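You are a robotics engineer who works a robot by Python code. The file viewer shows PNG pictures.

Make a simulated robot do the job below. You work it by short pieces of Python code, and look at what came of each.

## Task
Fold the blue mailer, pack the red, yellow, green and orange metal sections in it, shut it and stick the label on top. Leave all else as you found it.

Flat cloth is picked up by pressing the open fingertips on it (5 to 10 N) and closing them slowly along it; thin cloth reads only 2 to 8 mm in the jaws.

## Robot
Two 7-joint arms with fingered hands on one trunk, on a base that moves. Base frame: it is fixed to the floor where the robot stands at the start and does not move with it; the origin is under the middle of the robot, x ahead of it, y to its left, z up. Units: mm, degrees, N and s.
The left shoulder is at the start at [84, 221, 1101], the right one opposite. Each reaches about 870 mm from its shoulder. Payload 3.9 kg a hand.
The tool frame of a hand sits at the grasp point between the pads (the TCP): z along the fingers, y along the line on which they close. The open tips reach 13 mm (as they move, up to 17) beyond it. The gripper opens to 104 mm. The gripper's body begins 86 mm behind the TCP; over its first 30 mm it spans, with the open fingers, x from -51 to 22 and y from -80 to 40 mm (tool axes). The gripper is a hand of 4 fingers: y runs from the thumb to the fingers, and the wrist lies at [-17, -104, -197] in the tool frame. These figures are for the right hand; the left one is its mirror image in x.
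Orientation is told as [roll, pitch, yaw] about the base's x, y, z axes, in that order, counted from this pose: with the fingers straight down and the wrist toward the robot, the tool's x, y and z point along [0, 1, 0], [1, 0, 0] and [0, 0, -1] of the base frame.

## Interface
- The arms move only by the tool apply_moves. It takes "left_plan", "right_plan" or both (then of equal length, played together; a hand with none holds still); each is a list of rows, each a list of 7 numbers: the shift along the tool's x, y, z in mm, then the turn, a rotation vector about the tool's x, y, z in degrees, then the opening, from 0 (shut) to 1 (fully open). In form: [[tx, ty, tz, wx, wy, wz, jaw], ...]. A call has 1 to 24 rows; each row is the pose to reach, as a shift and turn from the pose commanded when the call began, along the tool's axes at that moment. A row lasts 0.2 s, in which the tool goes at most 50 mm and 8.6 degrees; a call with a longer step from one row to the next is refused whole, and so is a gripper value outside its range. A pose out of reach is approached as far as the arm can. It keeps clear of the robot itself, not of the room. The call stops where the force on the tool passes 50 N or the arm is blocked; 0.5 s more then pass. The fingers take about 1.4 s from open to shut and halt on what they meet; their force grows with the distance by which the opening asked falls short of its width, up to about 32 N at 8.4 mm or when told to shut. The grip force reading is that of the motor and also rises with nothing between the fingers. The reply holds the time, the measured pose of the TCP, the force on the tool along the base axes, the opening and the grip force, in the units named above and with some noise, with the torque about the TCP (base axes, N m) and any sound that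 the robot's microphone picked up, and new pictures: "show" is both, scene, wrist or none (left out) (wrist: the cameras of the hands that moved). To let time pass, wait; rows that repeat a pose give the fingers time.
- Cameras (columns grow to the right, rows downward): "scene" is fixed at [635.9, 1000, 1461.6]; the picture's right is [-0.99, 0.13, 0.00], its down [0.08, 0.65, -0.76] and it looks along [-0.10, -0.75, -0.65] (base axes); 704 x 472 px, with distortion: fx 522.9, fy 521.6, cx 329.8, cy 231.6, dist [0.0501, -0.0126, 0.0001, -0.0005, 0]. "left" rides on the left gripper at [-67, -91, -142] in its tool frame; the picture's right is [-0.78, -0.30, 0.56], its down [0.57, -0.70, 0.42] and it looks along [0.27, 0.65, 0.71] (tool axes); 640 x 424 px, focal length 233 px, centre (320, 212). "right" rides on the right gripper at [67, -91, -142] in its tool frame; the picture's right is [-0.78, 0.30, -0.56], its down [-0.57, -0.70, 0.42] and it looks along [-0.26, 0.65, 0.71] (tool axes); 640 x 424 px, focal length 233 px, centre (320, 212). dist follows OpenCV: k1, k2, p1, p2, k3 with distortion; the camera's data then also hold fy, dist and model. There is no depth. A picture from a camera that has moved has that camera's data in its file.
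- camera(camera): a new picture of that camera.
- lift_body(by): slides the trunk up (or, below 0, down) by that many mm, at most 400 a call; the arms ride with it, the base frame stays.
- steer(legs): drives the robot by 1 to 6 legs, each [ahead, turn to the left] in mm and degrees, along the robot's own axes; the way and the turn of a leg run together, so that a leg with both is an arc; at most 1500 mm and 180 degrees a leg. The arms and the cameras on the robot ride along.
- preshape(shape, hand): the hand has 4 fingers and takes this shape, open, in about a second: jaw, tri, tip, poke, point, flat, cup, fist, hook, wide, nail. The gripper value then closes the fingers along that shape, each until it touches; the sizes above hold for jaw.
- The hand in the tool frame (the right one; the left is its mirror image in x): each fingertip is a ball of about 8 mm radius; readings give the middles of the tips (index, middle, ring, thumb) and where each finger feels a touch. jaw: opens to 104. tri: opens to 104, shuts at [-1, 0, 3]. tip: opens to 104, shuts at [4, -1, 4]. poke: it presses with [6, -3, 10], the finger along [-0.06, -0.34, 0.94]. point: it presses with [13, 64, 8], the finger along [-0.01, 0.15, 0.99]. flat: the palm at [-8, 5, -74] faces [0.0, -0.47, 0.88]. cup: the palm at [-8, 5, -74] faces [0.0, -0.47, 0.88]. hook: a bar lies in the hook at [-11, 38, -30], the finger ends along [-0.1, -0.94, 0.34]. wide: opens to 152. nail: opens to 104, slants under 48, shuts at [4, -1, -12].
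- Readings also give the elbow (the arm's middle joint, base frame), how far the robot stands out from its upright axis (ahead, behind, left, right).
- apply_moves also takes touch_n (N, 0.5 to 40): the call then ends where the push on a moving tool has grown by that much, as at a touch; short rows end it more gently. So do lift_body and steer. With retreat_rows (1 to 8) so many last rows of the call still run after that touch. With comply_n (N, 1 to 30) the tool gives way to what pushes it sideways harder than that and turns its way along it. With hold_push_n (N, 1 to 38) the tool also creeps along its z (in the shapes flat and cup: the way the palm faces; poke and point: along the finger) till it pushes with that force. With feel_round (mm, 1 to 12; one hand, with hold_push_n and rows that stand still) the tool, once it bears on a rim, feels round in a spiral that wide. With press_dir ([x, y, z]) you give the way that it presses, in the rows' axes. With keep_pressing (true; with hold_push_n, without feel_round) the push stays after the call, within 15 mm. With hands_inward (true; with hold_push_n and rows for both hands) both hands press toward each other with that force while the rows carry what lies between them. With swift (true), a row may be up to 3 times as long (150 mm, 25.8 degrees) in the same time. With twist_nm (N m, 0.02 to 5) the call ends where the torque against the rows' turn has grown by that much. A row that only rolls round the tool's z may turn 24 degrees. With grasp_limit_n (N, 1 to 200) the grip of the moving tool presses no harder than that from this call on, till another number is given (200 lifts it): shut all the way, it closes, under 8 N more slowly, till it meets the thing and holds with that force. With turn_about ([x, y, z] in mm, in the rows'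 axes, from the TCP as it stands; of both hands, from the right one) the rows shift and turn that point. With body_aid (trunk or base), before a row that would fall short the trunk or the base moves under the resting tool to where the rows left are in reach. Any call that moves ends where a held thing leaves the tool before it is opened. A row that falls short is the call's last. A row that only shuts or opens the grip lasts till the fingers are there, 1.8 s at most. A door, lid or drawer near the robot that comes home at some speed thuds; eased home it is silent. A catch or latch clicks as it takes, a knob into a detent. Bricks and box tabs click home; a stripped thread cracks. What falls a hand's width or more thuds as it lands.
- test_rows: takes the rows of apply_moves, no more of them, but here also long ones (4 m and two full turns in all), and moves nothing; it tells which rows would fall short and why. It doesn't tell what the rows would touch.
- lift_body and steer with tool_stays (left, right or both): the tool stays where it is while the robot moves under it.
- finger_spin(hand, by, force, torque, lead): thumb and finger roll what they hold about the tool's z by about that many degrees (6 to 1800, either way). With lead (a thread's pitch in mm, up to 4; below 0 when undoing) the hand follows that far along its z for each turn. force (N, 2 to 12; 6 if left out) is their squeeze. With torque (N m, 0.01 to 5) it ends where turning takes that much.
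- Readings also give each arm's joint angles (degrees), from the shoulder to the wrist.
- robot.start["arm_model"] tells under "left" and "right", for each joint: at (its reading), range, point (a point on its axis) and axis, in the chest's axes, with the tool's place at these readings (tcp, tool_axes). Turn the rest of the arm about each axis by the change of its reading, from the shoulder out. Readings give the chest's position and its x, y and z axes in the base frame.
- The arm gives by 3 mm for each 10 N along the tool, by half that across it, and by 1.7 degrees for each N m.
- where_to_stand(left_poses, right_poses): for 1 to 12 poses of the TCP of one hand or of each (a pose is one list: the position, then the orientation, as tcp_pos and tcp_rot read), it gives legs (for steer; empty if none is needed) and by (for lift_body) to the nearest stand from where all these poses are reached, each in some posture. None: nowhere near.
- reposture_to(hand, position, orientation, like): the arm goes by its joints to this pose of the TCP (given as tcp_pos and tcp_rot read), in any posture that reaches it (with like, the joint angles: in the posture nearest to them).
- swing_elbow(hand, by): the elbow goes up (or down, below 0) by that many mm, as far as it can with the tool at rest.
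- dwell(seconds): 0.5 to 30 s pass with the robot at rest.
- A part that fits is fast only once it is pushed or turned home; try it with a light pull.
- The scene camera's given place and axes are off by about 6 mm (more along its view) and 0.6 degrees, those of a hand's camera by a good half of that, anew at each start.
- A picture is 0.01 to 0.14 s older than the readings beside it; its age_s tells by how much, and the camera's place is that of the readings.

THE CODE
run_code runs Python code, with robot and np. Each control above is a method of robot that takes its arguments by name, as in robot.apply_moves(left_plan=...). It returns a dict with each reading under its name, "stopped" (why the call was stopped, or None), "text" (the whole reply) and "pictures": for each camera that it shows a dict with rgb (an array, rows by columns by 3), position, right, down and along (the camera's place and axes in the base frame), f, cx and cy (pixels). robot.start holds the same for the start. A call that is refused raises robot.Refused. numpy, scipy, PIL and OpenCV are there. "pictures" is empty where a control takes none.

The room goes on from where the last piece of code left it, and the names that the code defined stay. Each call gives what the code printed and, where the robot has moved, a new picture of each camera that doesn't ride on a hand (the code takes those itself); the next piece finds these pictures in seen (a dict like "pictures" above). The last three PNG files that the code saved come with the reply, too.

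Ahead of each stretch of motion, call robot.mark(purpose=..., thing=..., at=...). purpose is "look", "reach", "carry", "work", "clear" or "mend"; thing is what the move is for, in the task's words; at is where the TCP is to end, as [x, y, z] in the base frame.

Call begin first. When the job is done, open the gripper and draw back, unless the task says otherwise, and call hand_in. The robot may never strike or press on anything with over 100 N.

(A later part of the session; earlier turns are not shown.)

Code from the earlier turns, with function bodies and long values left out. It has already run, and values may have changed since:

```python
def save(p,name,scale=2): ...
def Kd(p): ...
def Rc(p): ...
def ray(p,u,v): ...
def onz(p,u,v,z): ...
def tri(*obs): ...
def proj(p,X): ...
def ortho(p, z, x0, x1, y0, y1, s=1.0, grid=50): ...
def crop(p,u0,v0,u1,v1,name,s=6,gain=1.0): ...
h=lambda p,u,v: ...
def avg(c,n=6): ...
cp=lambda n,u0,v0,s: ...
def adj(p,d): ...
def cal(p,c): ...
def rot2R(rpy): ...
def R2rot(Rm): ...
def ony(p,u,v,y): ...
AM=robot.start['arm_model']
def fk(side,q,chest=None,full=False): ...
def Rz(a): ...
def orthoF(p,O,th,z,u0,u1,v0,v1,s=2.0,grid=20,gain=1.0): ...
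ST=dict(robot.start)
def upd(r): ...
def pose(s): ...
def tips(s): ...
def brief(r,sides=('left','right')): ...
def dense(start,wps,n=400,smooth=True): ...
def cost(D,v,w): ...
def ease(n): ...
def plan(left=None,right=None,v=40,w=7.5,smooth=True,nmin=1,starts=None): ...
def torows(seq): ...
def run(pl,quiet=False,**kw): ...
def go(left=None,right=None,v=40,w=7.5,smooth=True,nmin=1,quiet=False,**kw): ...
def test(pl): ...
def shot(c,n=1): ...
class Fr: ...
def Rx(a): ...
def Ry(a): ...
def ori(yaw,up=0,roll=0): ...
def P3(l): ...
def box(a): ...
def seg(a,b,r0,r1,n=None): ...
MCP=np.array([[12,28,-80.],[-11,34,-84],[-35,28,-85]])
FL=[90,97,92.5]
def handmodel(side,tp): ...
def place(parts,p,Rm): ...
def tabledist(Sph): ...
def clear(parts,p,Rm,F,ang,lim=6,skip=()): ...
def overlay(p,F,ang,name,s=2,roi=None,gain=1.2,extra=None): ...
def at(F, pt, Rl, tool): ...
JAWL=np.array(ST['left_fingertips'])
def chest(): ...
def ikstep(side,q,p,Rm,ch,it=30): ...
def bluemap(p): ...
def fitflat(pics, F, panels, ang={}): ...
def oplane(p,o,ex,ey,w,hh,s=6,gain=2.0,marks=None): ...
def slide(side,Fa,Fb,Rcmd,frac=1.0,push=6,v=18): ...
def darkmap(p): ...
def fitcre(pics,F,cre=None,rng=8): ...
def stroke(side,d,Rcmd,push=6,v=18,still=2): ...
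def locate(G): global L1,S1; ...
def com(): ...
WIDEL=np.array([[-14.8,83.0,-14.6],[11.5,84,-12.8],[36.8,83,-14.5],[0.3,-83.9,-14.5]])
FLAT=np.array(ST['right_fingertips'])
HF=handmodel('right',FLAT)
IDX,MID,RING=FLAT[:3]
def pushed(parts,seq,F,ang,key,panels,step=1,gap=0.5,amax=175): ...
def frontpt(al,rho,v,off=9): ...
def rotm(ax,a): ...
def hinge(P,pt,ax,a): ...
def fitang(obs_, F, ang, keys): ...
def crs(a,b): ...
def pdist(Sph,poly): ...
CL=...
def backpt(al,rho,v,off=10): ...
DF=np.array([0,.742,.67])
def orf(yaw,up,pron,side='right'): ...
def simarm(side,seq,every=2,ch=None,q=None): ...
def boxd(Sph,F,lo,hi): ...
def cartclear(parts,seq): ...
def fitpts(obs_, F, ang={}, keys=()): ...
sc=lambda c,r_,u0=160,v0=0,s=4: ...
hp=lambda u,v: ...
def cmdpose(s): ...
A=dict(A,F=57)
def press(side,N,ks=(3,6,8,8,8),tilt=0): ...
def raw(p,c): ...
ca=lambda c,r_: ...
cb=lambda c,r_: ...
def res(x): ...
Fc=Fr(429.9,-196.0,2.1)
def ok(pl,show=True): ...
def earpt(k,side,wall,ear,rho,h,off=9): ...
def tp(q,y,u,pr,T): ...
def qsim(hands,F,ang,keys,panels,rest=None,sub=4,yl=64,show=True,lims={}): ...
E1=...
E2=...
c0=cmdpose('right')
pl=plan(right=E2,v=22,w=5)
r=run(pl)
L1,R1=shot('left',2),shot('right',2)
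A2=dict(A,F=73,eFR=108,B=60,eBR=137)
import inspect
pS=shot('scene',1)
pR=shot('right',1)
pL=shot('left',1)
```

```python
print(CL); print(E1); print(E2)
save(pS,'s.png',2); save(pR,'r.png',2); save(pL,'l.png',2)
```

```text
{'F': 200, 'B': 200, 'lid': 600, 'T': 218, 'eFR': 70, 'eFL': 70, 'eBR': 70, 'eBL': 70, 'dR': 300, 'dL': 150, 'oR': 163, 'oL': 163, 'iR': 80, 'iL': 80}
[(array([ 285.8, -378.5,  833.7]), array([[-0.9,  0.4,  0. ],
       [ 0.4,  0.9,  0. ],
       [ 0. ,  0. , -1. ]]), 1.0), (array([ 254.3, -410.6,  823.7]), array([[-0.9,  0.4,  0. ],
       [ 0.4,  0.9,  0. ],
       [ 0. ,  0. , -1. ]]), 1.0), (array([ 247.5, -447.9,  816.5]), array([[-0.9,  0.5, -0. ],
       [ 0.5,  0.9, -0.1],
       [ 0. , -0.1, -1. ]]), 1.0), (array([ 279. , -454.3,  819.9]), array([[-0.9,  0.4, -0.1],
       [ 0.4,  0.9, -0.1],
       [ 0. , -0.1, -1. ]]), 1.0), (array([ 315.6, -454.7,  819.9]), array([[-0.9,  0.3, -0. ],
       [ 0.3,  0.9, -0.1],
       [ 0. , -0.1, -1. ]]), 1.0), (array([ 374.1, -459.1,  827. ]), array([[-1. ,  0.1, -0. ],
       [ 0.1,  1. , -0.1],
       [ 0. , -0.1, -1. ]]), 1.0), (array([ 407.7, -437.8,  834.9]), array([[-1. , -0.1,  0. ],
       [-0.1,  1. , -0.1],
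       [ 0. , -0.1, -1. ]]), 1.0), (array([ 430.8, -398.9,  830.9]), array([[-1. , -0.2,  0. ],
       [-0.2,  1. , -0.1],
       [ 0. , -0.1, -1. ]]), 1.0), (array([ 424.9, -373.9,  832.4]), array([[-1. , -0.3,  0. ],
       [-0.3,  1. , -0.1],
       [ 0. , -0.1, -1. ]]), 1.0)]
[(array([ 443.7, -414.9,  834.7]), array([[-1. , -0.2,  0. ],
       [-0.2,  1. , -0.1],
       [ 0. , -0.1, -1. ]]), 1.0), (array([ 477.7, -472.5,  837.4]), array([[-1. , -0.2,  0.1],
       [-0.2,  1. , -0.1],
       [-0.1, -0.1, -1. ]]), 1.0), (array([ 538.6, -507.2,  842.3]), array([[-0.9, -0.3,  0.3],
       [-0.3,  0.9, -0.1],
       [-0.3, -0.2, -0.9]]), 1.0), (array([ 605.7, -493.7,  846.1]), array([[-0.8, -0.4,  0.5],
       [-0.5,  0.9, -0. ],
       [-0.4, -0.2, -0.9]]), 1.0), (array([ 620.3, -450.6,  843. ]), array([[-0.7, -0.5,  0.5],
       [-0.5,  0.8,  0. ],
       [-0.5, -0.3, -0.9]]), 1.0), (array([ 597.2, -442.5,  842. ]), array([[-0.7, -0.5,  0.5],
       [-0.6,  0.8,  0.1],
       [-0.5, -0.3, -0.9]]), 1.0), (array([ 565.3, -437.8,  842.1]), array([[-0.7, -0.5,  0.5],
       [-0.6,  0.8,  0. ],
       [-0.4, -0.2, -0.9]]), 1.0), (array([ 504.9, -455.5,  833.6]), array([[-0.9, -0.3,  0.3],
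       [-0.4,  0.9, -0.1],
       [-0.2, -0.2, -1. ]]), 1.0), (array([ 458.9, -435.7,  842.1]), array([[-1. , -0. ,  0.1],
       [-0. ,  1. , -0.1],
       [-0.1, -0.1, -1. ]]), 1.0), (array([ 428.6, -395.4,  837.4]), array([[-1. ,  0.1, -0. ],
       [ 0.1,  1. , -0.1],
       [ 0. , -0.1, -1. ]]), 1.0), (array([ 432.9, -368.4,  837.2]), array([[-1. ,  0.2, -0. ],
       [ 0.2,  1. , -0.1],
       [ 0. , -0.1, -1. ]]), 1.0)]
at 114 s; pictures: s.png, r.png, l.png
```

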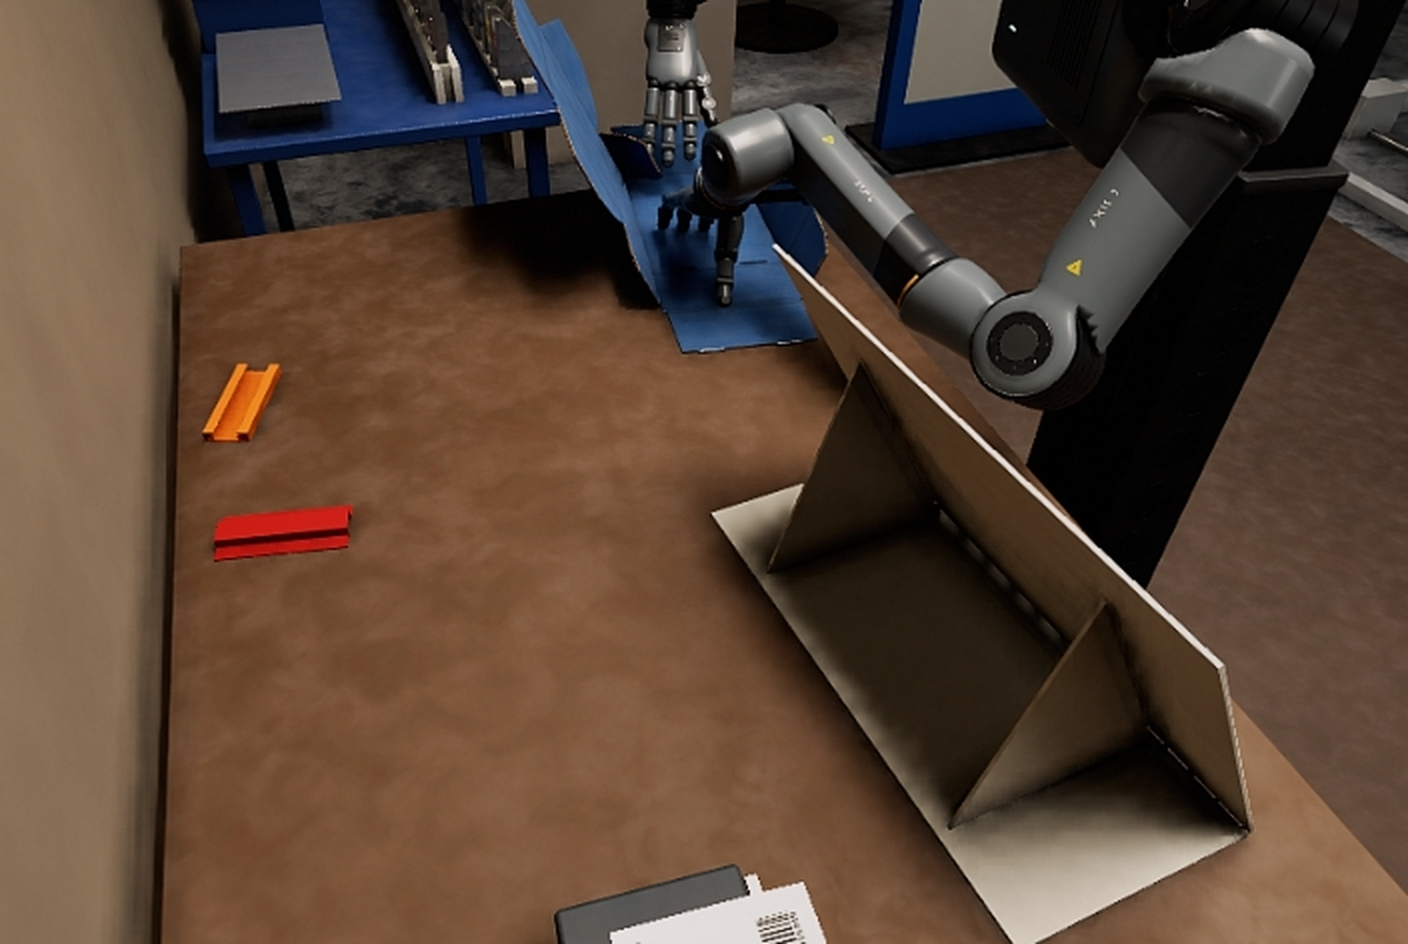

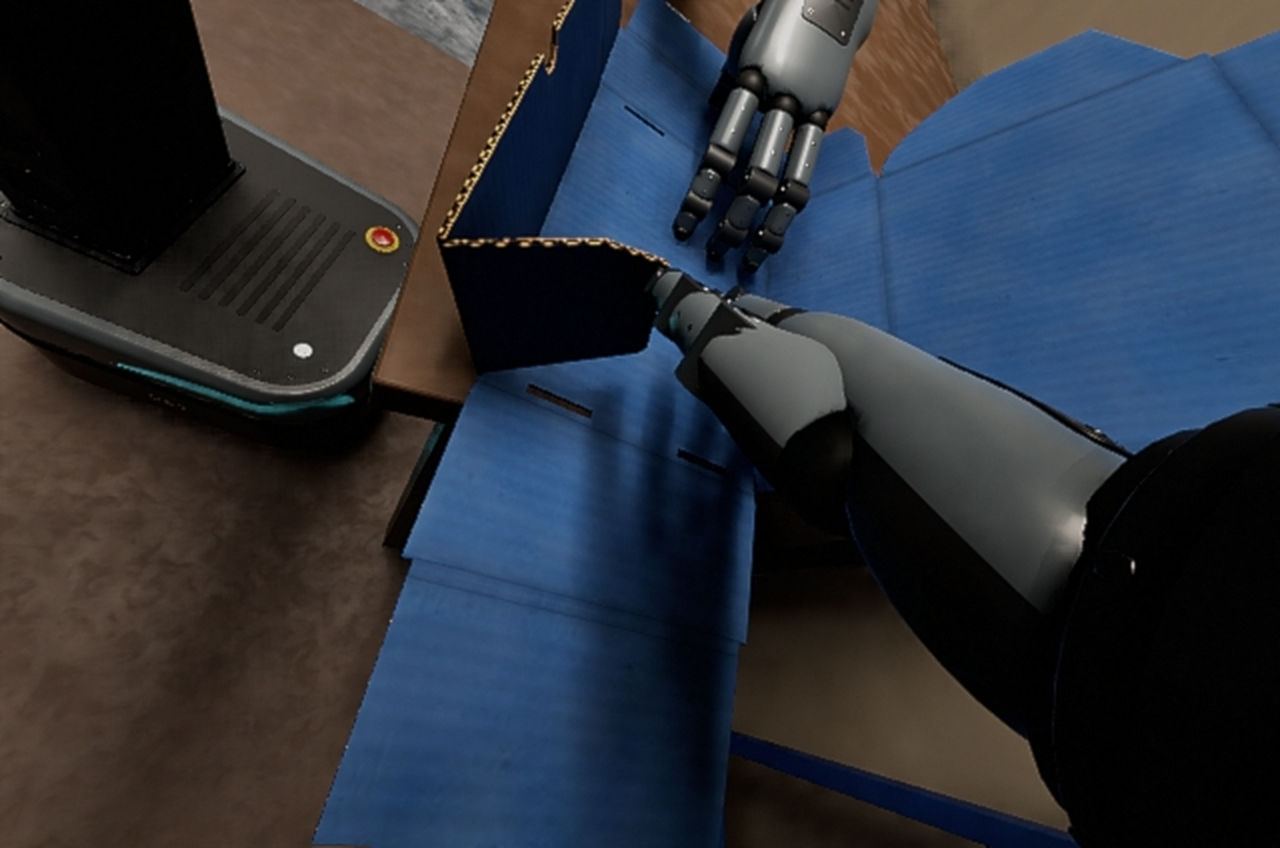

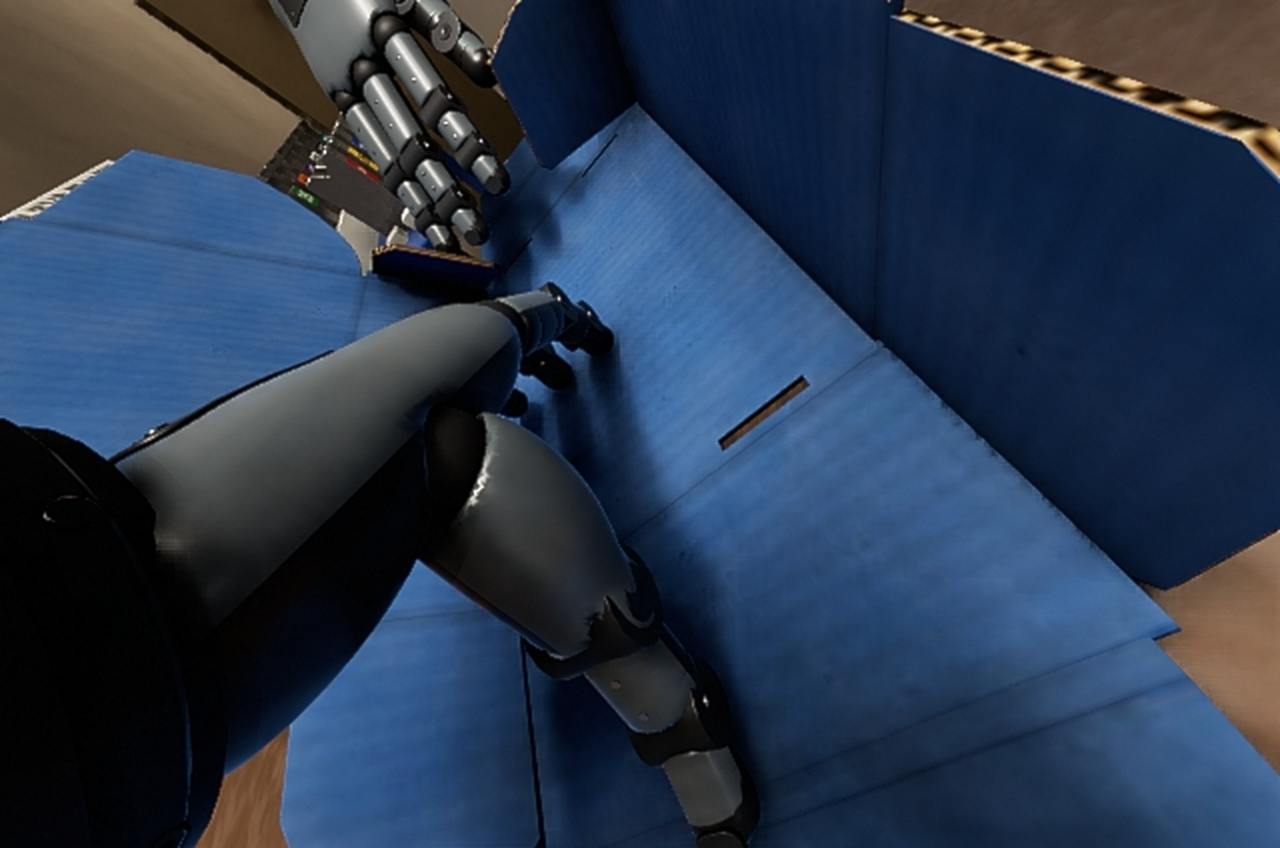

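```python
print(AM['right']['range']);print('WIDEL',WIDEL,'JAWL',JAWL,'MCP',MCP,'FL',FL,'DF',DF)
print(ST['left_fingertips'],ST['right_fingertips'])
t,Rt,pts,axs=fk('right',ST['right_joint angles'],chest(),True);print(pts.round(),np.linalg.norm(pts[3]-pts[1]),np.linalg.norm(pts[5]-pts[3]))
print(ST['text'])
```

```text
[[-66.0, 170.0], [-23.0, 147.0], [-147.0, 147.0], [2.0, 144.0], [-164.0, 164.0], [-115.0, 115.0], [-172.0, 172.0]]
WIDEL [[-14.8  83.  -14.6]
 [ 11.5  84.  -12.8]
 [ 36.8  83.  -14.5]
 [  0.3 -83.9 -14.5]] JAWL [[-12.2  58.9   2.6]
 [ 11.5  59.9   4.1]
 [ 35.4  60.   -0.2]
 [ -0.3 -60.1   1. ]] MCP [[ 12.  28. -80.]
 [-11.  34. -84.]
 [-35.  28. -85.]] FL [90, 97, 92.5] DF [0.  0.7 0.7]
[[-14.7, 83.2, -14.2], [11.6, 83.6, -12.8], [36.8, 84.2, -15.8], [0.0, -84.5, -14.2]] [[17.4, 94.9, -23.8], [-11.2, 105.0, -19.3], [-38.4, 94.9, -21.3], [42.4, 56.1, -47.4]]
[[  68. -152. 1159.]
 [  84. -219. 1167.]
 [  91. -303. 1187.]
 [ 136. -500. 1222.]
 [ 237. -483. 1174.]
 [ 434. -444. 1043.]
 [ 439. -418.  995.]] 290.75433433123317 352.044025294958
clock: 113.7
left_tcp_pos: [443.2, -77.8, 789.0]
left_tcp_rot: [7.2, -0.6, -86.1]
left_ft_force: [-0.3, 3.4, 24.9]
left_still pressing with: 24
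left_moment: [-0.8, -0.02, 0.0]
left_grip_width: 151.9
left_finger_force: 0.1
left_shape: wide
left_fingertips: [[-14.7, 83.2, -14.2], [11.6, 83.6, -12.8], [36.8, 84.2, -15.8], [0.0, -84.5, -14.2]]
left_touch: [[-15.9, 82.3, -9.4], [7.3, 89.3, -6.0], -, [-0.6, -84.9, -8.5]]
left_joint angles: [26.5, 23.9, -52.4, 111.9, 43.5, -67.3, -22.0]
left_elbow: [223.7, 307.4, 924.7]
right_tcp_pos: [432.4, -366.6, 836.9]
right_tcp_rot: [0.2, 8.0, 78.6]
right_ft_force: [-0.1, -1.1, -0.3]
right_moment: [0.05, -0.02, 0.0]
right_grip_width: 0.0
right_finger_force: 0.2
right_shape: flat
right_fingertips: [[17.4, 94.9, -23.8], [-11.2, 105.0, -19.3], [-38.4, 94.9, -21.3], [42.4, 56.1, -47.4]]
right_touch: [-, -, [-44.3, 102.8, -20.9], -]
right_joint angles: [52.3, 100.9, -74.5, 114.9, 123.6, -49.0, -69.6]
right_elbow: [137.9, -500.4, 1222.2]
right joints allow a turn about the tool's z of: [30.0, -150.0]
trunk travel left (down, up): [-608.0, 332.0]
robot x, y, heading: [0.6, 2.1, 0.1]
stands out: [499.0, 235.0, 377.0, 573.0]
chest position: [-2.3, 1.5, 1162.6]
chest axes: [[1.0, 0.0, 0.0022], [0.0, 1.0, -0.0008], [-0.0022, 0.0008, 1.0]]
at 114 s; pictures: none, as the robot has not moved
```

```python
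A.update(eFR=112,eBR=137)
def wallpt(o,i,r,off=9.5,side='R'):
    # point r along the inner wall from its crease, off on its outer face
    s=1 if side=='L' else -1
    P_=np.array([[0,s*(209.5+r),-off]],float)
    P_=hinge(P_,np.array([0,s*209.5,0.]),[s,0,0],i/2);P_=hinge(P_,np.array([0,s*202.5,0.]),[s,0,0],i/2)
    return hinge(P_,np.array([0,s*124.5,0.]),[s,0,0],o)[0]
W1=[tp((22,-150,46),74,-8,0,MID),tp((8,-250,36),66,-4,0,MID),tp((0,-302,14),60,0,0,MID),tp((0,-307,-12),58,0,0,MID),tp((0,-292,-24),58,0,0,MID),tp((0,-270,-24),58,0,0,MID)]
W2=[tp(wallpt(o,i,r,off),y,u,0,MID) for o,i,r,off,y,u in [(8,10,60,16,60,0),(25,16,58,11,65,0),(45,18,58,9.5,72,0),(68,18,57,9.5,80,-2),(90,20,56,9.5,86,-4),(91,45,55,9.5,89,-6),(91,70,54,9.5,90,-8)]]
pl=plan(right=W1+W2,v=30);print(len(pl['right']),ok(pl))
for w in W1+W2: print(Fc.l(w[0]+w[1]@MID).round(),end=' ')
print()
simarm('right',pl['right'],4);print(cartclear(HF,pl['right']))
CL.update(oR=300,iR=150)
a,r_=qsim([(HF,pl['right'])],Fc,A,['eFR','eBR','oR','iR'],['eFR','eBR','oR','iR','sR','dR','B','F','lid'],rest=dict(eFR=75,eBR=74,oR=0,iR=0),sub=2,lims={'oR':(-5,91),'iR':(-5,180)})
```

```text
24 True
[  22. -150.   46.] [   8. -250.   36.] [   0. -302.   14.] [  -0. -307.  -12.] [  -0. -292.  -24.] [   0. -270.  -24.] [   0. -271.   16.] [  -0. -252.   67.] [   0. -219.  108.] [   0. -169.  135.] [  -0. -113.  141.] [ -0. -87. 129.] [ -0. -71. 110.] 
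0 [ 432. -367.  837.] q [ 53. 101. -74. 115. 124. -49. -70.] e 0 elb [ 135. -500. 1223.] wr [ 435. -445. 1046.]
4 [ 419. -455.  839.] q [ 50. 105. -75. 104. 134. -54. -84.] e 0 elb [ 119. -500. 1232.] wr [ 416. -534. 1048.]
8 [ 390. -563.  813.] q [  43.  102.  -78.   80.  153.  -61. -104.] e 0 elb [ 124. -503. 1214.] wr [ 366. -658. 1014.]
12 [ 378. -553.  768.] q [  39.   99.  -80.   78.  160.  -55. -108.] e 0 elb [ 129. -505. 1198.] wr [ 342. -653.  964.]
16 [ 395. -524.  875.] q [  48.  109.  -75.   90.  152.  -66. -101.] e 0 elb [ 102. -499. 1244.] wr [ 378. -628. 1071.]
20 [ 417. -427.  926.] q [ 54. 110. -68. 106. 140. -69. -89.] e 0 elb [ 102. -496. 1254.] wr [ 429. -520. 1129.]
23 [ 425. -375.  904.] q [ 55. 105. -67. 115. 130. -64. -81.] e 0 elb [ 121. -498. 1242.] wr [ 445. -451. 1113.]
[125. 160.]
1 eFR=106 eBR=133 oR=0 iR=0 | 0ring-eBR 0thumb-eFR | tab 38 
2 eFR=89 eBR=115 oR=0 iR=0 | 0middle-eBR 0thumb-eFR | tab 39 
3 eFR=75 eBR=90 oR=0 iR=0 | 0middle-eBR | tab 41 
11 eFR=75 eBR=74 oR=2 iR=2 | 0index-iR | tab 140 
14 eFR=75 eBR=74 oR=4 iR=46 | 0index-iR | tab 130 
15 eFR=75 eBR=74 oR=-1 iR=66 | 0index-iR 0middle-iR | tab 132 
23 eFR=75 eBR=74 oR=0 iR=2 |  | tab 104
at 114 s; pictures: scene
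```

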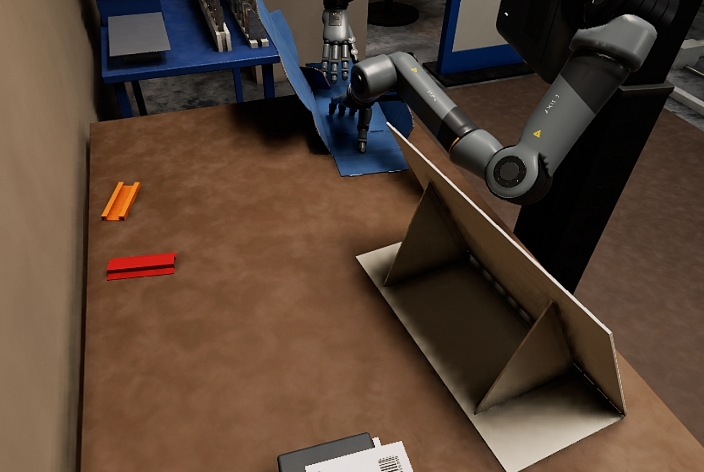

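```python
for i,(p,Rm,j) in enumerate(pl['right']): print(i,[Fc.l(p+Rm@t).round().tolist() for t in FLAT[:3]])
print(box(dict(oR=4,iR=46))['iR'].round())
print(HF['index'].round())
```

```text
0 [[3.0, -71.0, 50.0], [32.0, -68.0, 44.0], [58.0, -84.0, 49.0]]
1 [[2.0, -81.0, 51.0], [31.0, -79.0, 44.0], [57.0, -94.0, 50.0]]
2 [[-0.0, -102.0, 52.0], [29.0, -100.0, 45.0], [55.0, -116.0, 51.0]]
3 [[-4.0, -131.0, 53.0], [25.0, -130.0, 46.0], [50.0, -146.0, 52.0]]
4 [[-8.0, -159.0, 53.0], [21.0, -159.0, 46.0], [46.0, -175.0, 52.0]]
5 [[-12.0, -188.0, 52.0], [18.0, -188.0, 46.0], [42.0, -206.0, 51.0]]
6 [[-16.0, -216.0, 48.0], [13.0, -217.0, 42.0], [37.0, -236.0, 48.0]]
7 [[-21.0, -244.0, 43.0], [9.0, -246.0, 37.0], [31.0, -266.0, 42.0]]
8 [[-25.0, -271.0, 36.0], [4.0, -275.0, 30.0], [26.0, -296.0, 35.0]]
9 [[-29.0, -295.0, 22.0], [0.0, -300.0, 17.0], [20.0, -322.0, 22.0]]
10 [[-29.0, -300.0, -5.0], [-0.0, -307.0, -10.0], [19.0, -330.0, -6.0]]
11 [[-29.0, -279.0, -19.0], [0.0, -285.0, -24.0], [19.0, -308.0, -19.0]]
12 [[-30.0, -264.0, -6.0], [-0.0, -270.0, -11.0], [19.0, -293.0, -6.0]]
13 [[-29.0, -265.0, 23.0], [-0.0, -270.0, 18.0], [20.0, -293.0, 23.0]]
14 [[-30.0, -258.0, 51.0], [-0.0, -262.0, 46.0], [21.0, -283.0, 51.0]]
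15 [[-30.0, -246.0, 78.0], [-0.0, -249.0, 73.0], [22.0, -269.0, 77.0]]
16 [[-30.0, -230.0, 102.0], [-0.0, -230.0, 96.0], [23.0, -249.0, 101.0]]
17 [[-30.0, -210.0, 121.0], [0.0, -208.0, 116.0], [25.0, -225.0, 121.0]]
18 [[-29.0, -186.0, 136.0], [0.0, -183.0, 131.0], [26.0, -198.0, 136.0]]
19 [[-29.0, -160.0, 144.0], [0.0, -154.0, 138.0], [27.0, -167.0, 143.0]]
20 [[-29.0, -132.0, 147.0], [0.0, -125.0, 141.0], [28.0, -136.0, 146.0]]
21 [[-28.0, -104.0, 141.0], [0.0, -96.0, 135.0], [29.0, -106.0, 140.0]]
22 [[-28.0, -86.0, 126.0], [0.0, -77.0, 119.0], [29.0, -86.0, 125.0]]
23 [[-28.0, -80.0, 117.0], [-0.0, -71.0, 110.0], [29.0, -80.0, 116.0]]
[[ -78. -209.    9.]
 [ -76. -257.   67.]
 [  76. -257.   67.]
 [  78. -209.    9.]]
[[ 12.  28. -80.  11.]
 [ 12.  32. -78.  11.]
 [ 13.  37. -75.  11.]
 [ 13.  41. -73.  11.]
 [ 13.  46. -70.  11.]
 [ 13.  50. -68.  10.]
 [ 14.  55. -66.  10.]
 [ 14.  59. -63.  10.]
 [ 14.  64. -61.  10.]
 [ 14.  68. -59.  10.]
 [ 15.  72. -56.  10.]
 [ 15.  72. -56.  10.]
 [ 15.  76. -52.  10.]
 [ 15.  80. -47.  10.]
 [ 16.  84. -42.   9.]
 [ 16.  88. -38.   9.]
 [ 16.  88. -38.   9.]
 [ 16.  91. -33.   9.]
 [ 17.  94. -29.   8.]
 [ 17.  96. -25.   8.]]
at 114 s; pictures: none, as the robot has not moved
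```

```python
W1=[tp((22,-150,46),74,-8,0,MID),tp((8,-250,37),67,-4,0,MID),tp((2,-301,16),63,0,0,MID),tp((2,-307,-10),62,0,0,MID),tp((2,-292,-24),62,0,0,MID),tp((2,-266,-22),62,0,0,MID)]
W2=[tp(wallpt(o,i,r,off),y,u,0,MID) for o,i,r,off,y,u in [(8,10,53,16,64,0),(25,16,54,11,68,0),(45,18,55,9.5,75,0),(68,18,55,9.5,82,-2),(90,20,55,9.5,87,-4),(91,45,55,9.5,89,-6),(91,70,54,9.5,90,-8)]]
pl=plan(right=W1+W2,v=24);print(len(pl['right']),ok(pl))
simarm('right',pl['right'],6)
a,r_=qsim([(HF,pl['right'])],Fc,A,['eFR','eBR','oR','iR'],['eFR','eBR','oR','iR','sR','dR','B','F','lid'],rest=dict(eFR=75,eBR=74,oR=0,iR=0),sub=8,lims={'oR':(-5,91),'iR':(-5,180)})
```

```text
29 True
0 [ 432. -367.  837.] q [ 53. 101. -74. 115. 124. -49. -70.] e 0 elb [ 135. -500. 1223.] wr [ 435. -445. 1046.]
6 [ 413. -484.  836.] q [ 49. 105. -76.  99. 139. -56. -90.] e 0 elb [ 117. -501. 1232.] wr [ 405. -567. 1043.]
12 [ 387. -593.  773.] q [  39.   93.  -79.   64.  158.  -66. -112.] e 0 elb [ 148. -503. 1175.] wr [ 357. -694.  970.]
18 [ 392. -541.  841.] q [  45.  105.  -77.   84.  153.  -64. -104.] e 0 elb [ 115. -502. 1228.] wr [ 372. -645. 1038.]
24 [ 418. -439.  923.] q [ 55. 109. -69. 104. 141. -70. -91.] e 0 elb [ 105. -496. 1252.] wr [ 430. -533. 1125.]
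28 [ 425. -375.  904.] q [ 56. 105. -68. 115. 130. -64. -81.] e 0 elb [ 121. -498. 1242.] wr [ 445. -451. 1113.]
1 eFR=107 eBR=135 oR=0 iR=0 | 0ring-eBR 0thumb-eFR | tab 38 
2 eFR=94 eBR=120 oR=0 iR=0 | 0middle-eBR 0thumb-eFR | tab 39 
3 eFR=75 eBR=100 oR=0 iR=0 | 0middle-eBR 0thumb-eFR | tab 40 
4 eFR=75 eBR=81 oR=0 iR=0 | 0middle-eBR | tab 44 
14 eFR=75 eBR=77 oR=5 iR=5 | 0index-iR | tab 129 
15 eFR=75 eBR=77 oR=10 iR=10 | 0index-iR | tab 122 
16 eFR=75 eBR=77 oR=12 iR=18 | 0index-iR | tab 124 
17 eFR=75 eBR=77 oR=19 iR=19 | 0index-iR | tab 126 
18 eFR=75 eBR=77 oR=23 iR=25 | 0index-iR | tab 129 
19 eFR=75 eBR=77 oR=28 iR=30 | 0index-iR | tab 132 
20 eFR=75 eBR=77 oR=38 iR=27 | 0index-iR | tab 133 
21 eFR=75 eBR=77 oR=41 iR=41 | 0middle-iR | tab 133 
22 eFR=75 eBR=77 oR=45 iR=51 | 0middle-iR | tab 134 
23 eFR=75 eBR=77 oR=47 iR=63 | 0middle-iR | tab 133 
28 eFR=75 eBR=77 oR=0 iR=1 |  | tab 104
at 114 s; pictures: scene
```

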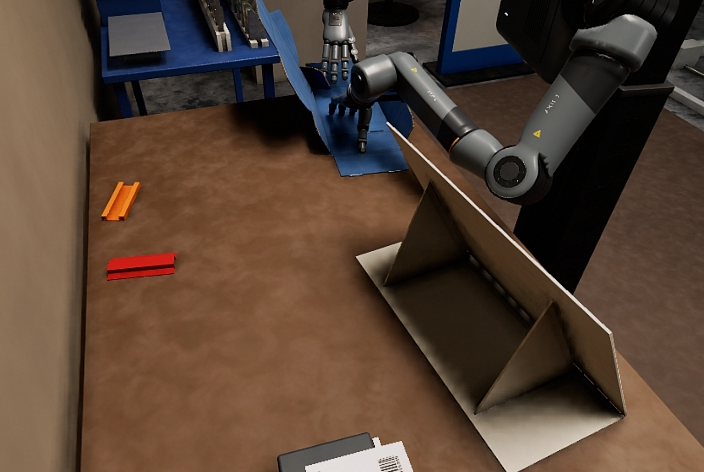

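```python
W1=[tp((22,-150,46),74,-8,0,MID),tp((8,-250,37),67,-4,0,MID),tp((2,-301,16),63,0,0,MID),tp((2,-307,-10),62,0,0,MID),tp((2,-290,-24),62,0,0,MID),tp((2,-262,-18),63,0,0,MID)]
W2=[tp(wallpt(o,i,r,off),y,u,0,MID) for o,i,r,off,y,u in [(10,10,44,16,66,0),(28,16,42,11,71,0),(50,18,42,9.5,78,-1)]]
pl=plan(right=W1+W2,v=27);print(len(pl['right']));assert ok(pl)
robot.mark(purpose='work',thing='blue mailer: right side wall',at=W2[-1][0].tolist())
r=run(pl)
pS=shot('scene',1); pR=shot('right',1); pL=shot('left',1)
A.update(eFR=75,eBR=74,oR=50,iR=18)
overlay(pR,Fc,A,'r.png');overlay(pL,Fc,A,'l.png');crop(pS,240,0,460,190,'s.png',5,1.3)
```

```text
20
t 118.2 stopped: None
  right [407.3, -503.5, 881.6] [0.2, 1.1, 79.8] F [-0.6, -0.4, 0.3] M [-0.03, 0.0, -0.02] w 0.0 gf 0.1 elb [110.5, -499.3, 1231.4] q [44.2, 106.7, -67.1, 91.4, 146.3, -69.4, -99.7]
  * left_still pressing with : 24
  * left_touch : [[-16.1, 83.3, -8.9], [6.8, 88.3, -6.2], None, [-0.8, -85.0, -9.0]]
  * right_touch : [None, [-6.7, 114.6, -16.4], None, None]
  * right joints allow a turn about the tool's z of : [60.0, -110.0]
at 118 s; pictures: scene, r.png, l.png, s.png
```

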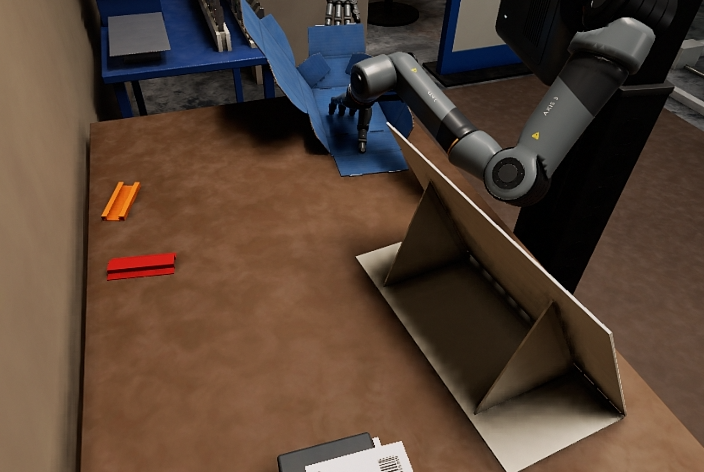

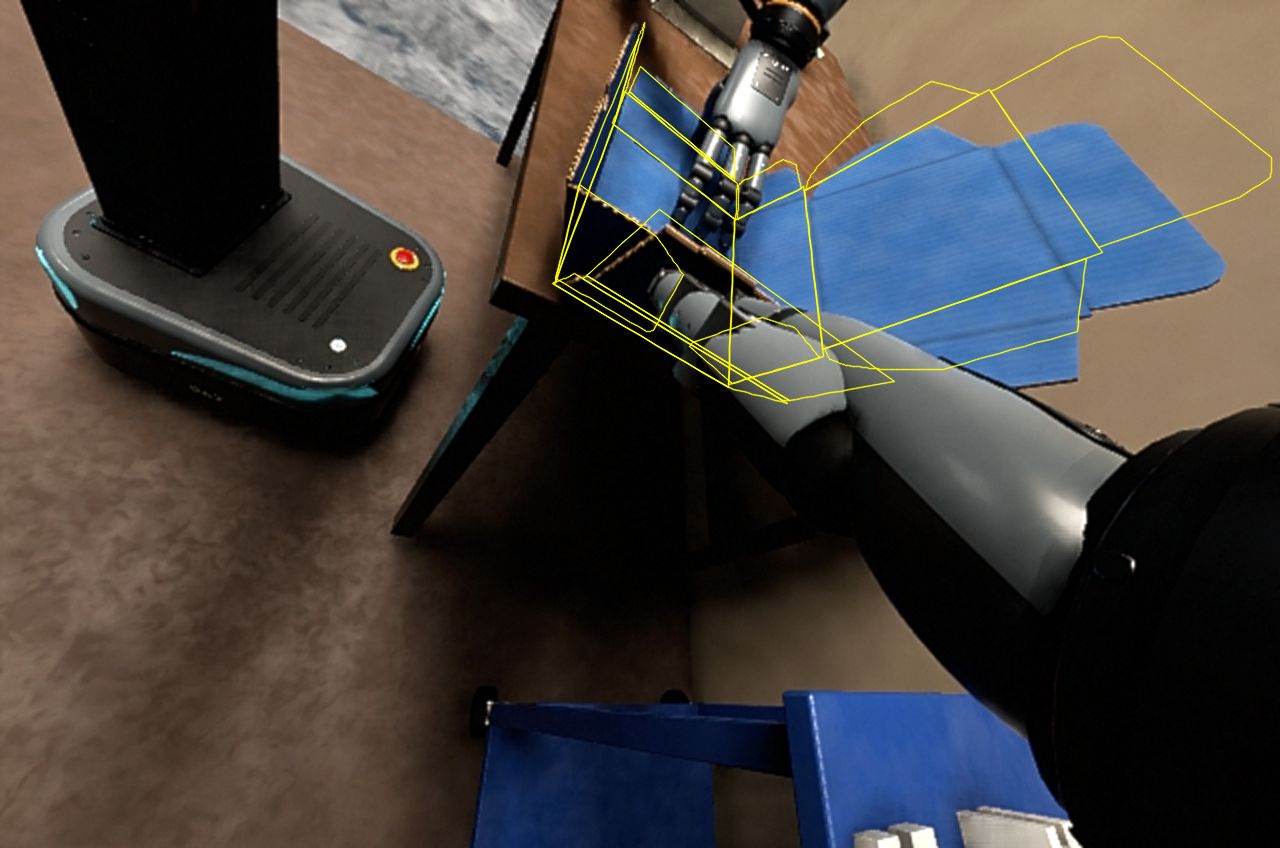

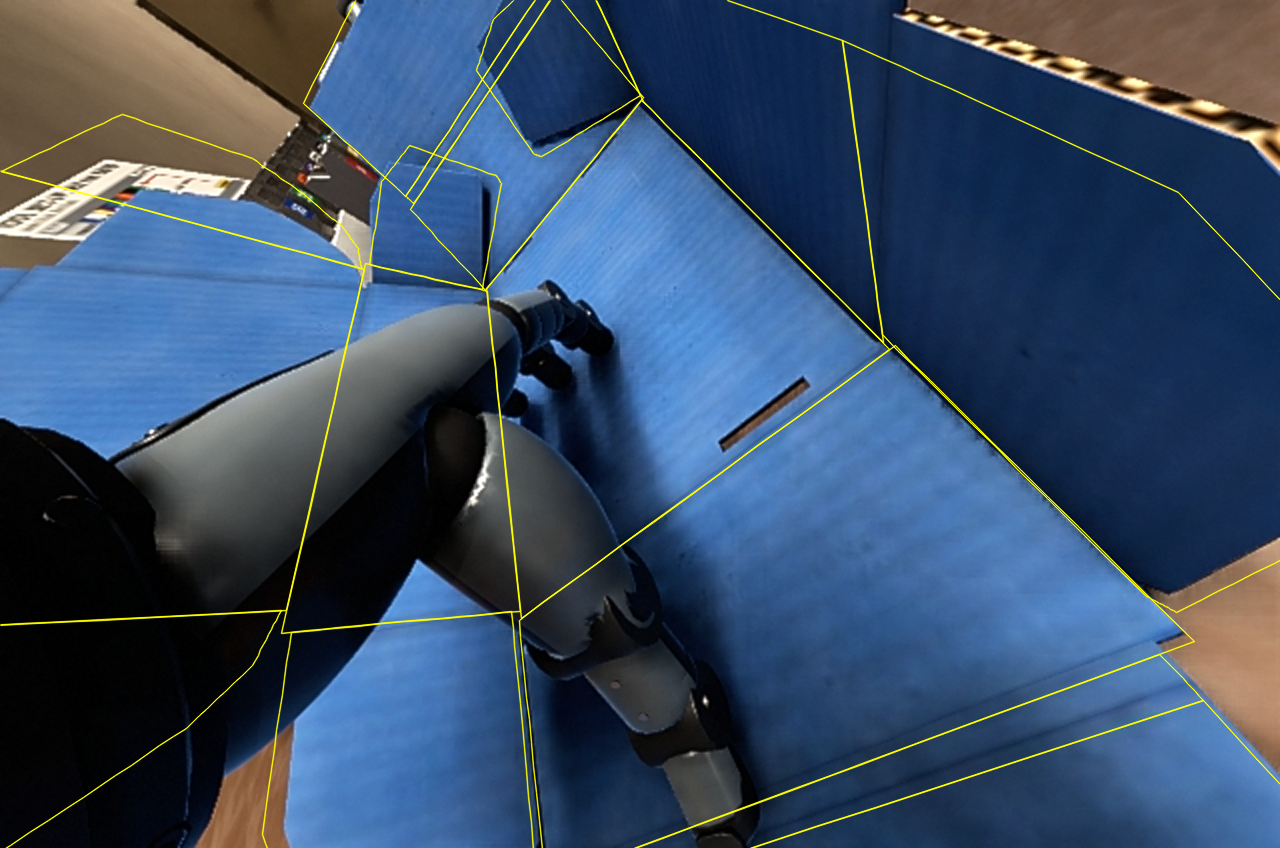

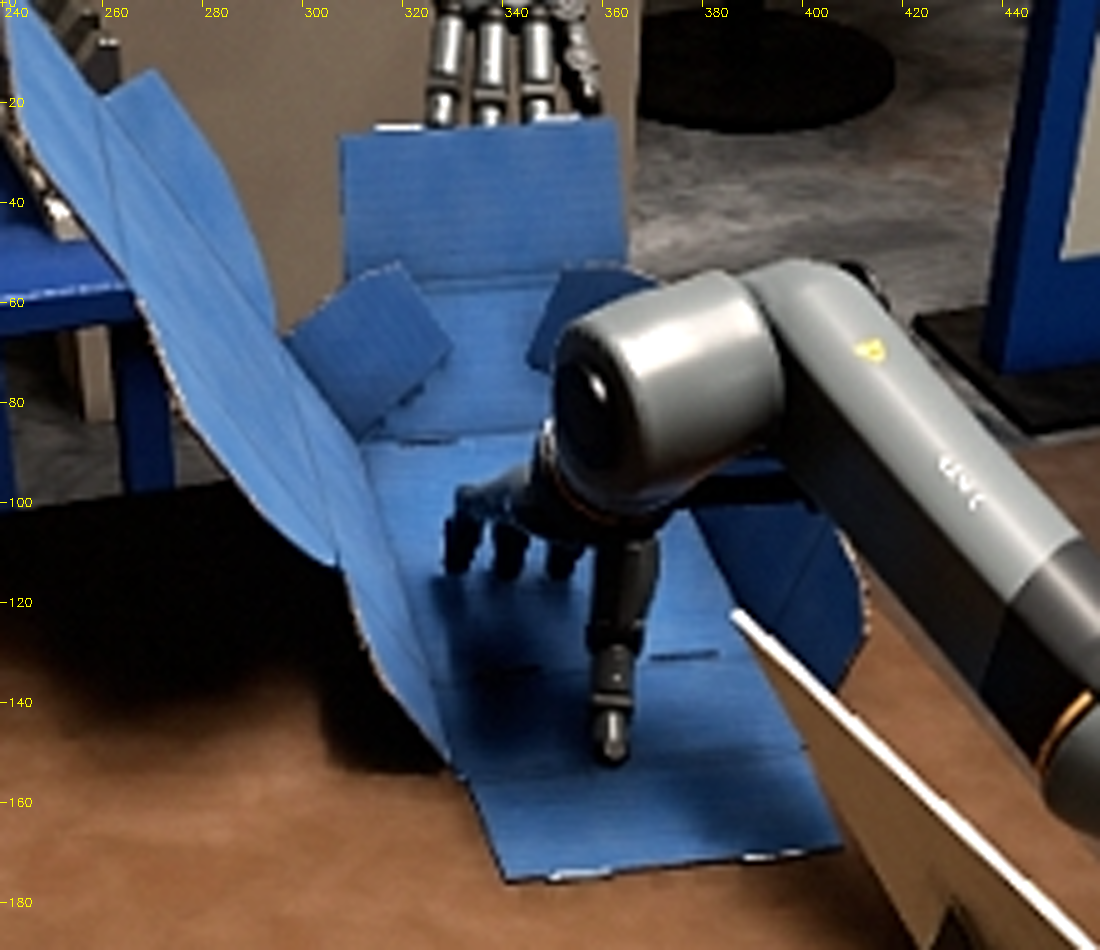

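```python
s5=lambda c,r_:(240+c/5-.5,r_/5-.5)
obs=[(pR,('lid',2),*hp(995,148)),(pR,('lid',1),*hp(1090,258)),(pL,('B',1),*hp(365,282)),(pS,('B',1),*s5(287,343)),(pL,('F',2),*hp(893,10)),(pR,('F',1),*hp(568,184)),
 (pS,('iR',1),*s5(614,120)),(pS,('iR',2),*s5(342,136)),(pL,('iR',2),*hp(312,107)),(pS,('iL',1),*s5(843,847)),(pS,('iL',2),*s5(508,882)),(pL,('oL',1),*hp(1178,632)),(pS,('base',3),*s5(360,444)),(pL,('base',0),*hp(637,103)),
 (pS,('eBR',3),*s5(400,263)),(pS,('eBR',2),*s5(452,350)),(pS,('sR',3),*s5(347,287)),(pL,('eFR',2),*hp(534,144))]
G,a,res=fitpts(obs,Fc,A,('B','lid','F','oR','iR','eBR','eFR'));print(G.o,G.th,a,res)
overlay(pR,G,a,'r.png');overlay(pL,G,a,'l.png');overlay(pS,G,a,'s.png',5,(240,0,460,190))
```

```text
[ 431.9 -196.9  797.8] 2.39594162200431 {'B': np.float64(58.8), 'lid': np.float64(-0.6), 'dR': np.float64(15.8), 'eBR': np.float64(68.6), 'F': np.float64(68.5), 'eFR': np.float64(78.0), 'oR': np.float64(64.0), 'iR': np.float64(-17.2)} [-2.7 -2.1  0.8 27.7 -0.6 -0.2 -2.  -2.4 -1.5 -1.2 -1.2 -0.7  0.3 -1.  -1.2 -0.6  0.   1.1  0.7 -0.7 -0.9 -0.8  0.3  1.1 -0.7 -0.5  0.3 -0.3  0.5 -0.7  0.2
 -2.6  0.7  0.4 -5.8 -0.2]
at 118 s; pictures: r.png, l.png, s.png
```

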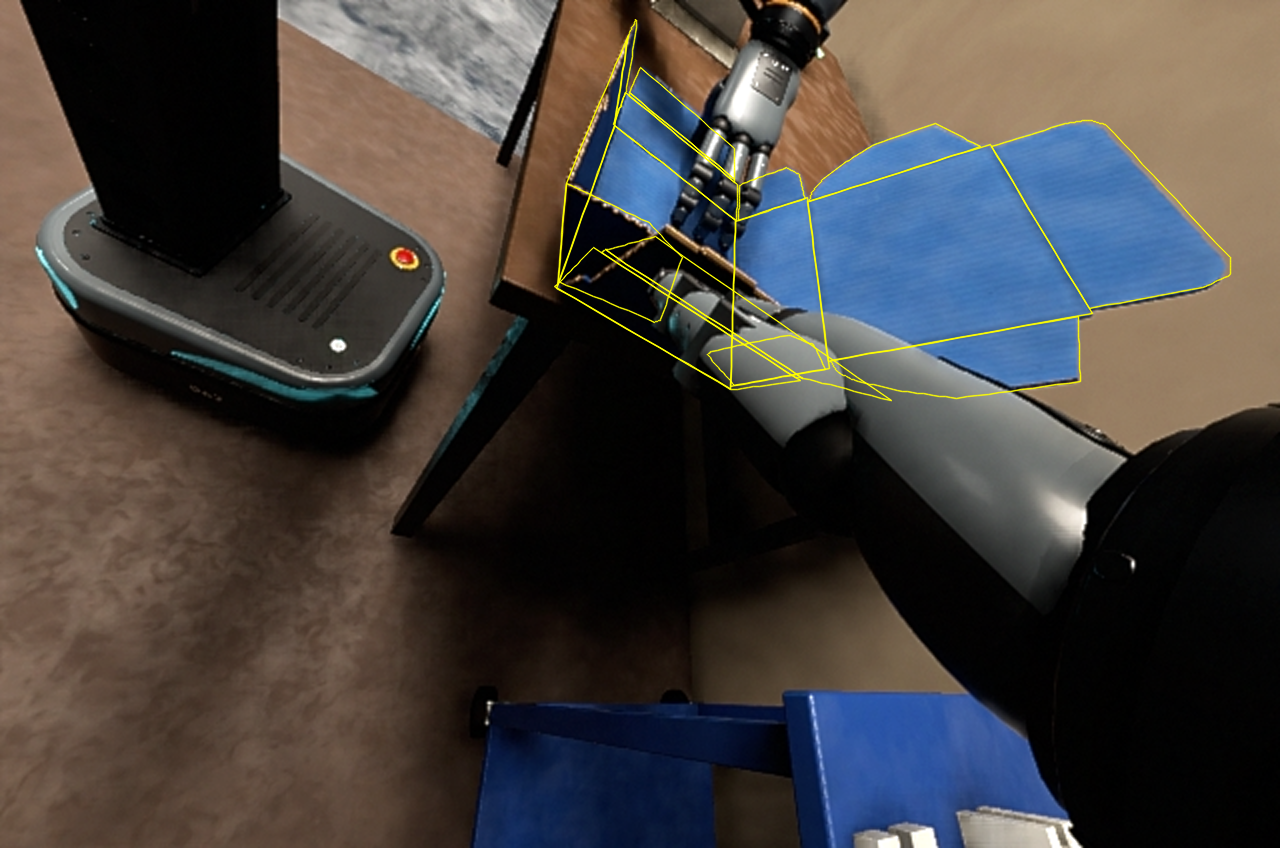

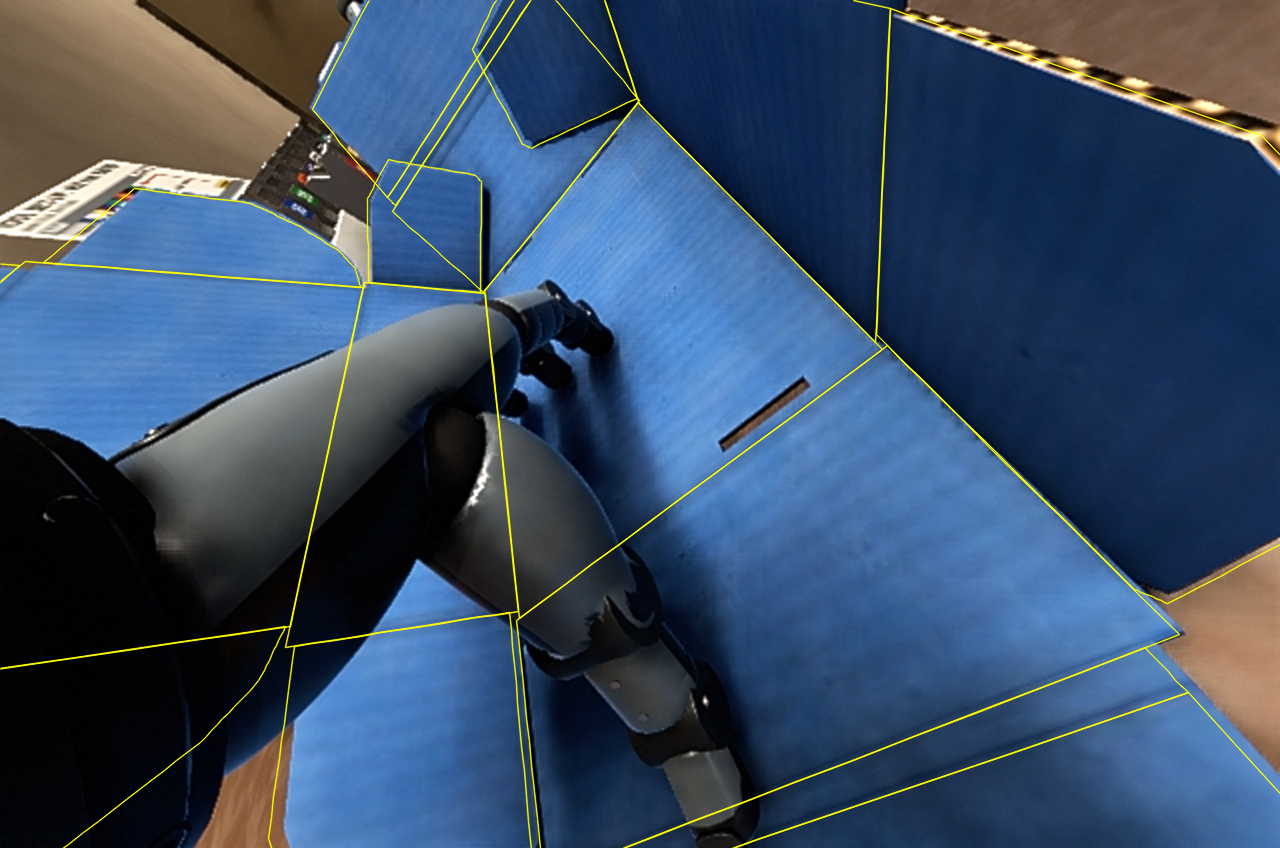

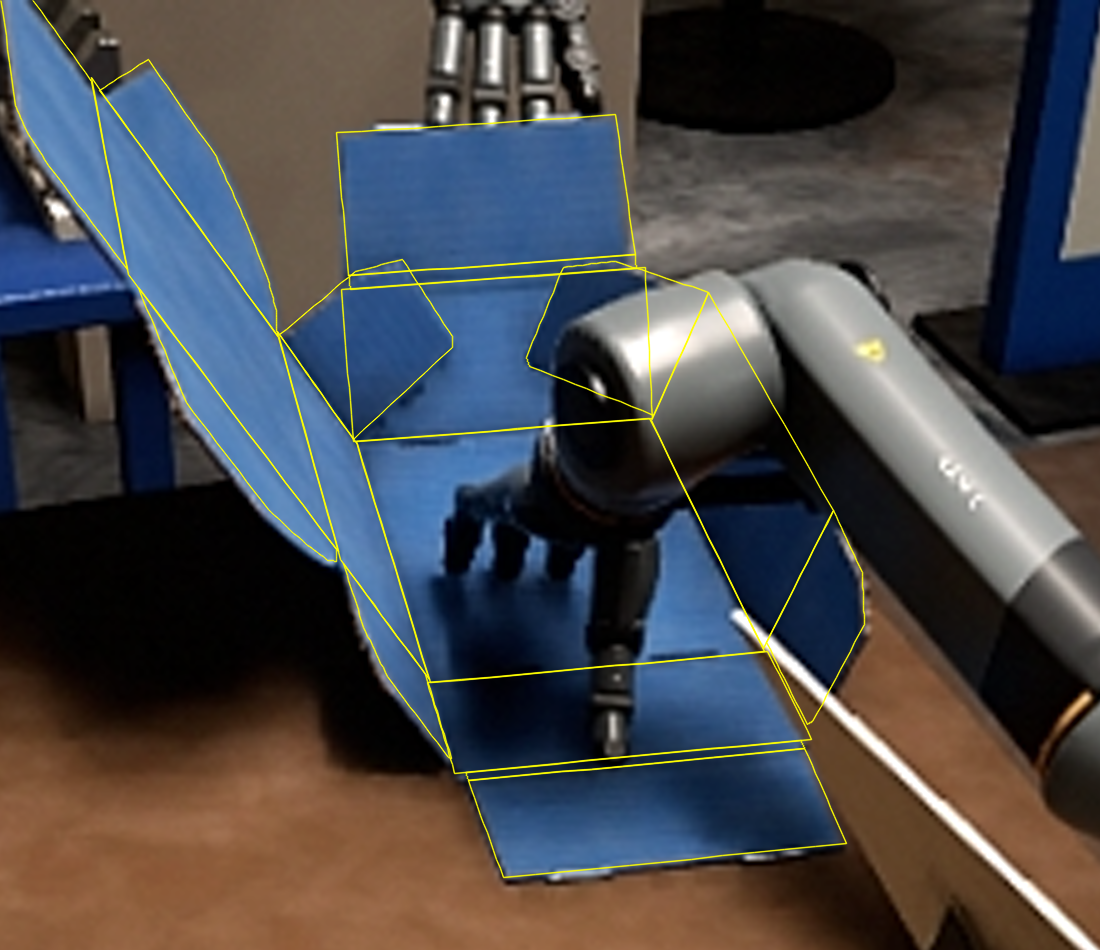

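```python
Fc=Fr(431.9,-196.9,2.4);A.update(a);A.update(oR=56,iR=0)
W2=[tp(wallpt(o,i,r,off),y,u,0,MID) for o,i,r,off,y,u in [(70,12,54,9.5,83,-3),(90,14,63,9.5,88,-5),(93,40,65,9.5,90,-7)]]
pl=plan(right=W2,v=24);print(len(pl['right']));assert ok(pl)
robot.mark(purpose='work',thing='blue mailer: right side wall',at=W2[-1][0].tolist())
r=run(pl,touch_n=9)
print(Fc.l(tips('right')).round())
pS=shot('scene',1); pR=shot('right',1); pL=shot('left',1)
A.update(oR=93,iR=40,eFR=90,eBR=90)
overlay(pR,Fc,A,'r.png');overlay(pL,Fc,A,'l.png');crop(pS,240,0,460,190,'s.png',5,1.3)
```

```text
8
t 124.3 stopped: None
  right [429.1, -384.4, 929.6] [-0.3, 6.5, 92.4] F [0.0, -0.8, 2.0] M [0.21, -0.02, 0.02] w 0.0 gf 0.1 elb [118.1, -499.7, 1238.2] q [50.2, 106.6, -58.7, 112.4, 133.9, -68.9, -82.1]
  * left_still pressing with : 24
  * left_touch : [[-15.9, 83.0, -8.2], [6.9, 89.0, -6.0], None, [-2.1, -85.2, -9.1]]
  * right_touch : [None, [-10.7, 115.0, -21.1], None, None]
  * right joints allow a turn about the tool's z of : [60.0, -130.0]
[[ -26.  -90.  144.]
 [   0.  -77.  144.]
 [  28.  -88.  145.]
 [ -52. -126.  172.]]
at 124 s; pictures: scene, r.png, l.png, s.png
```

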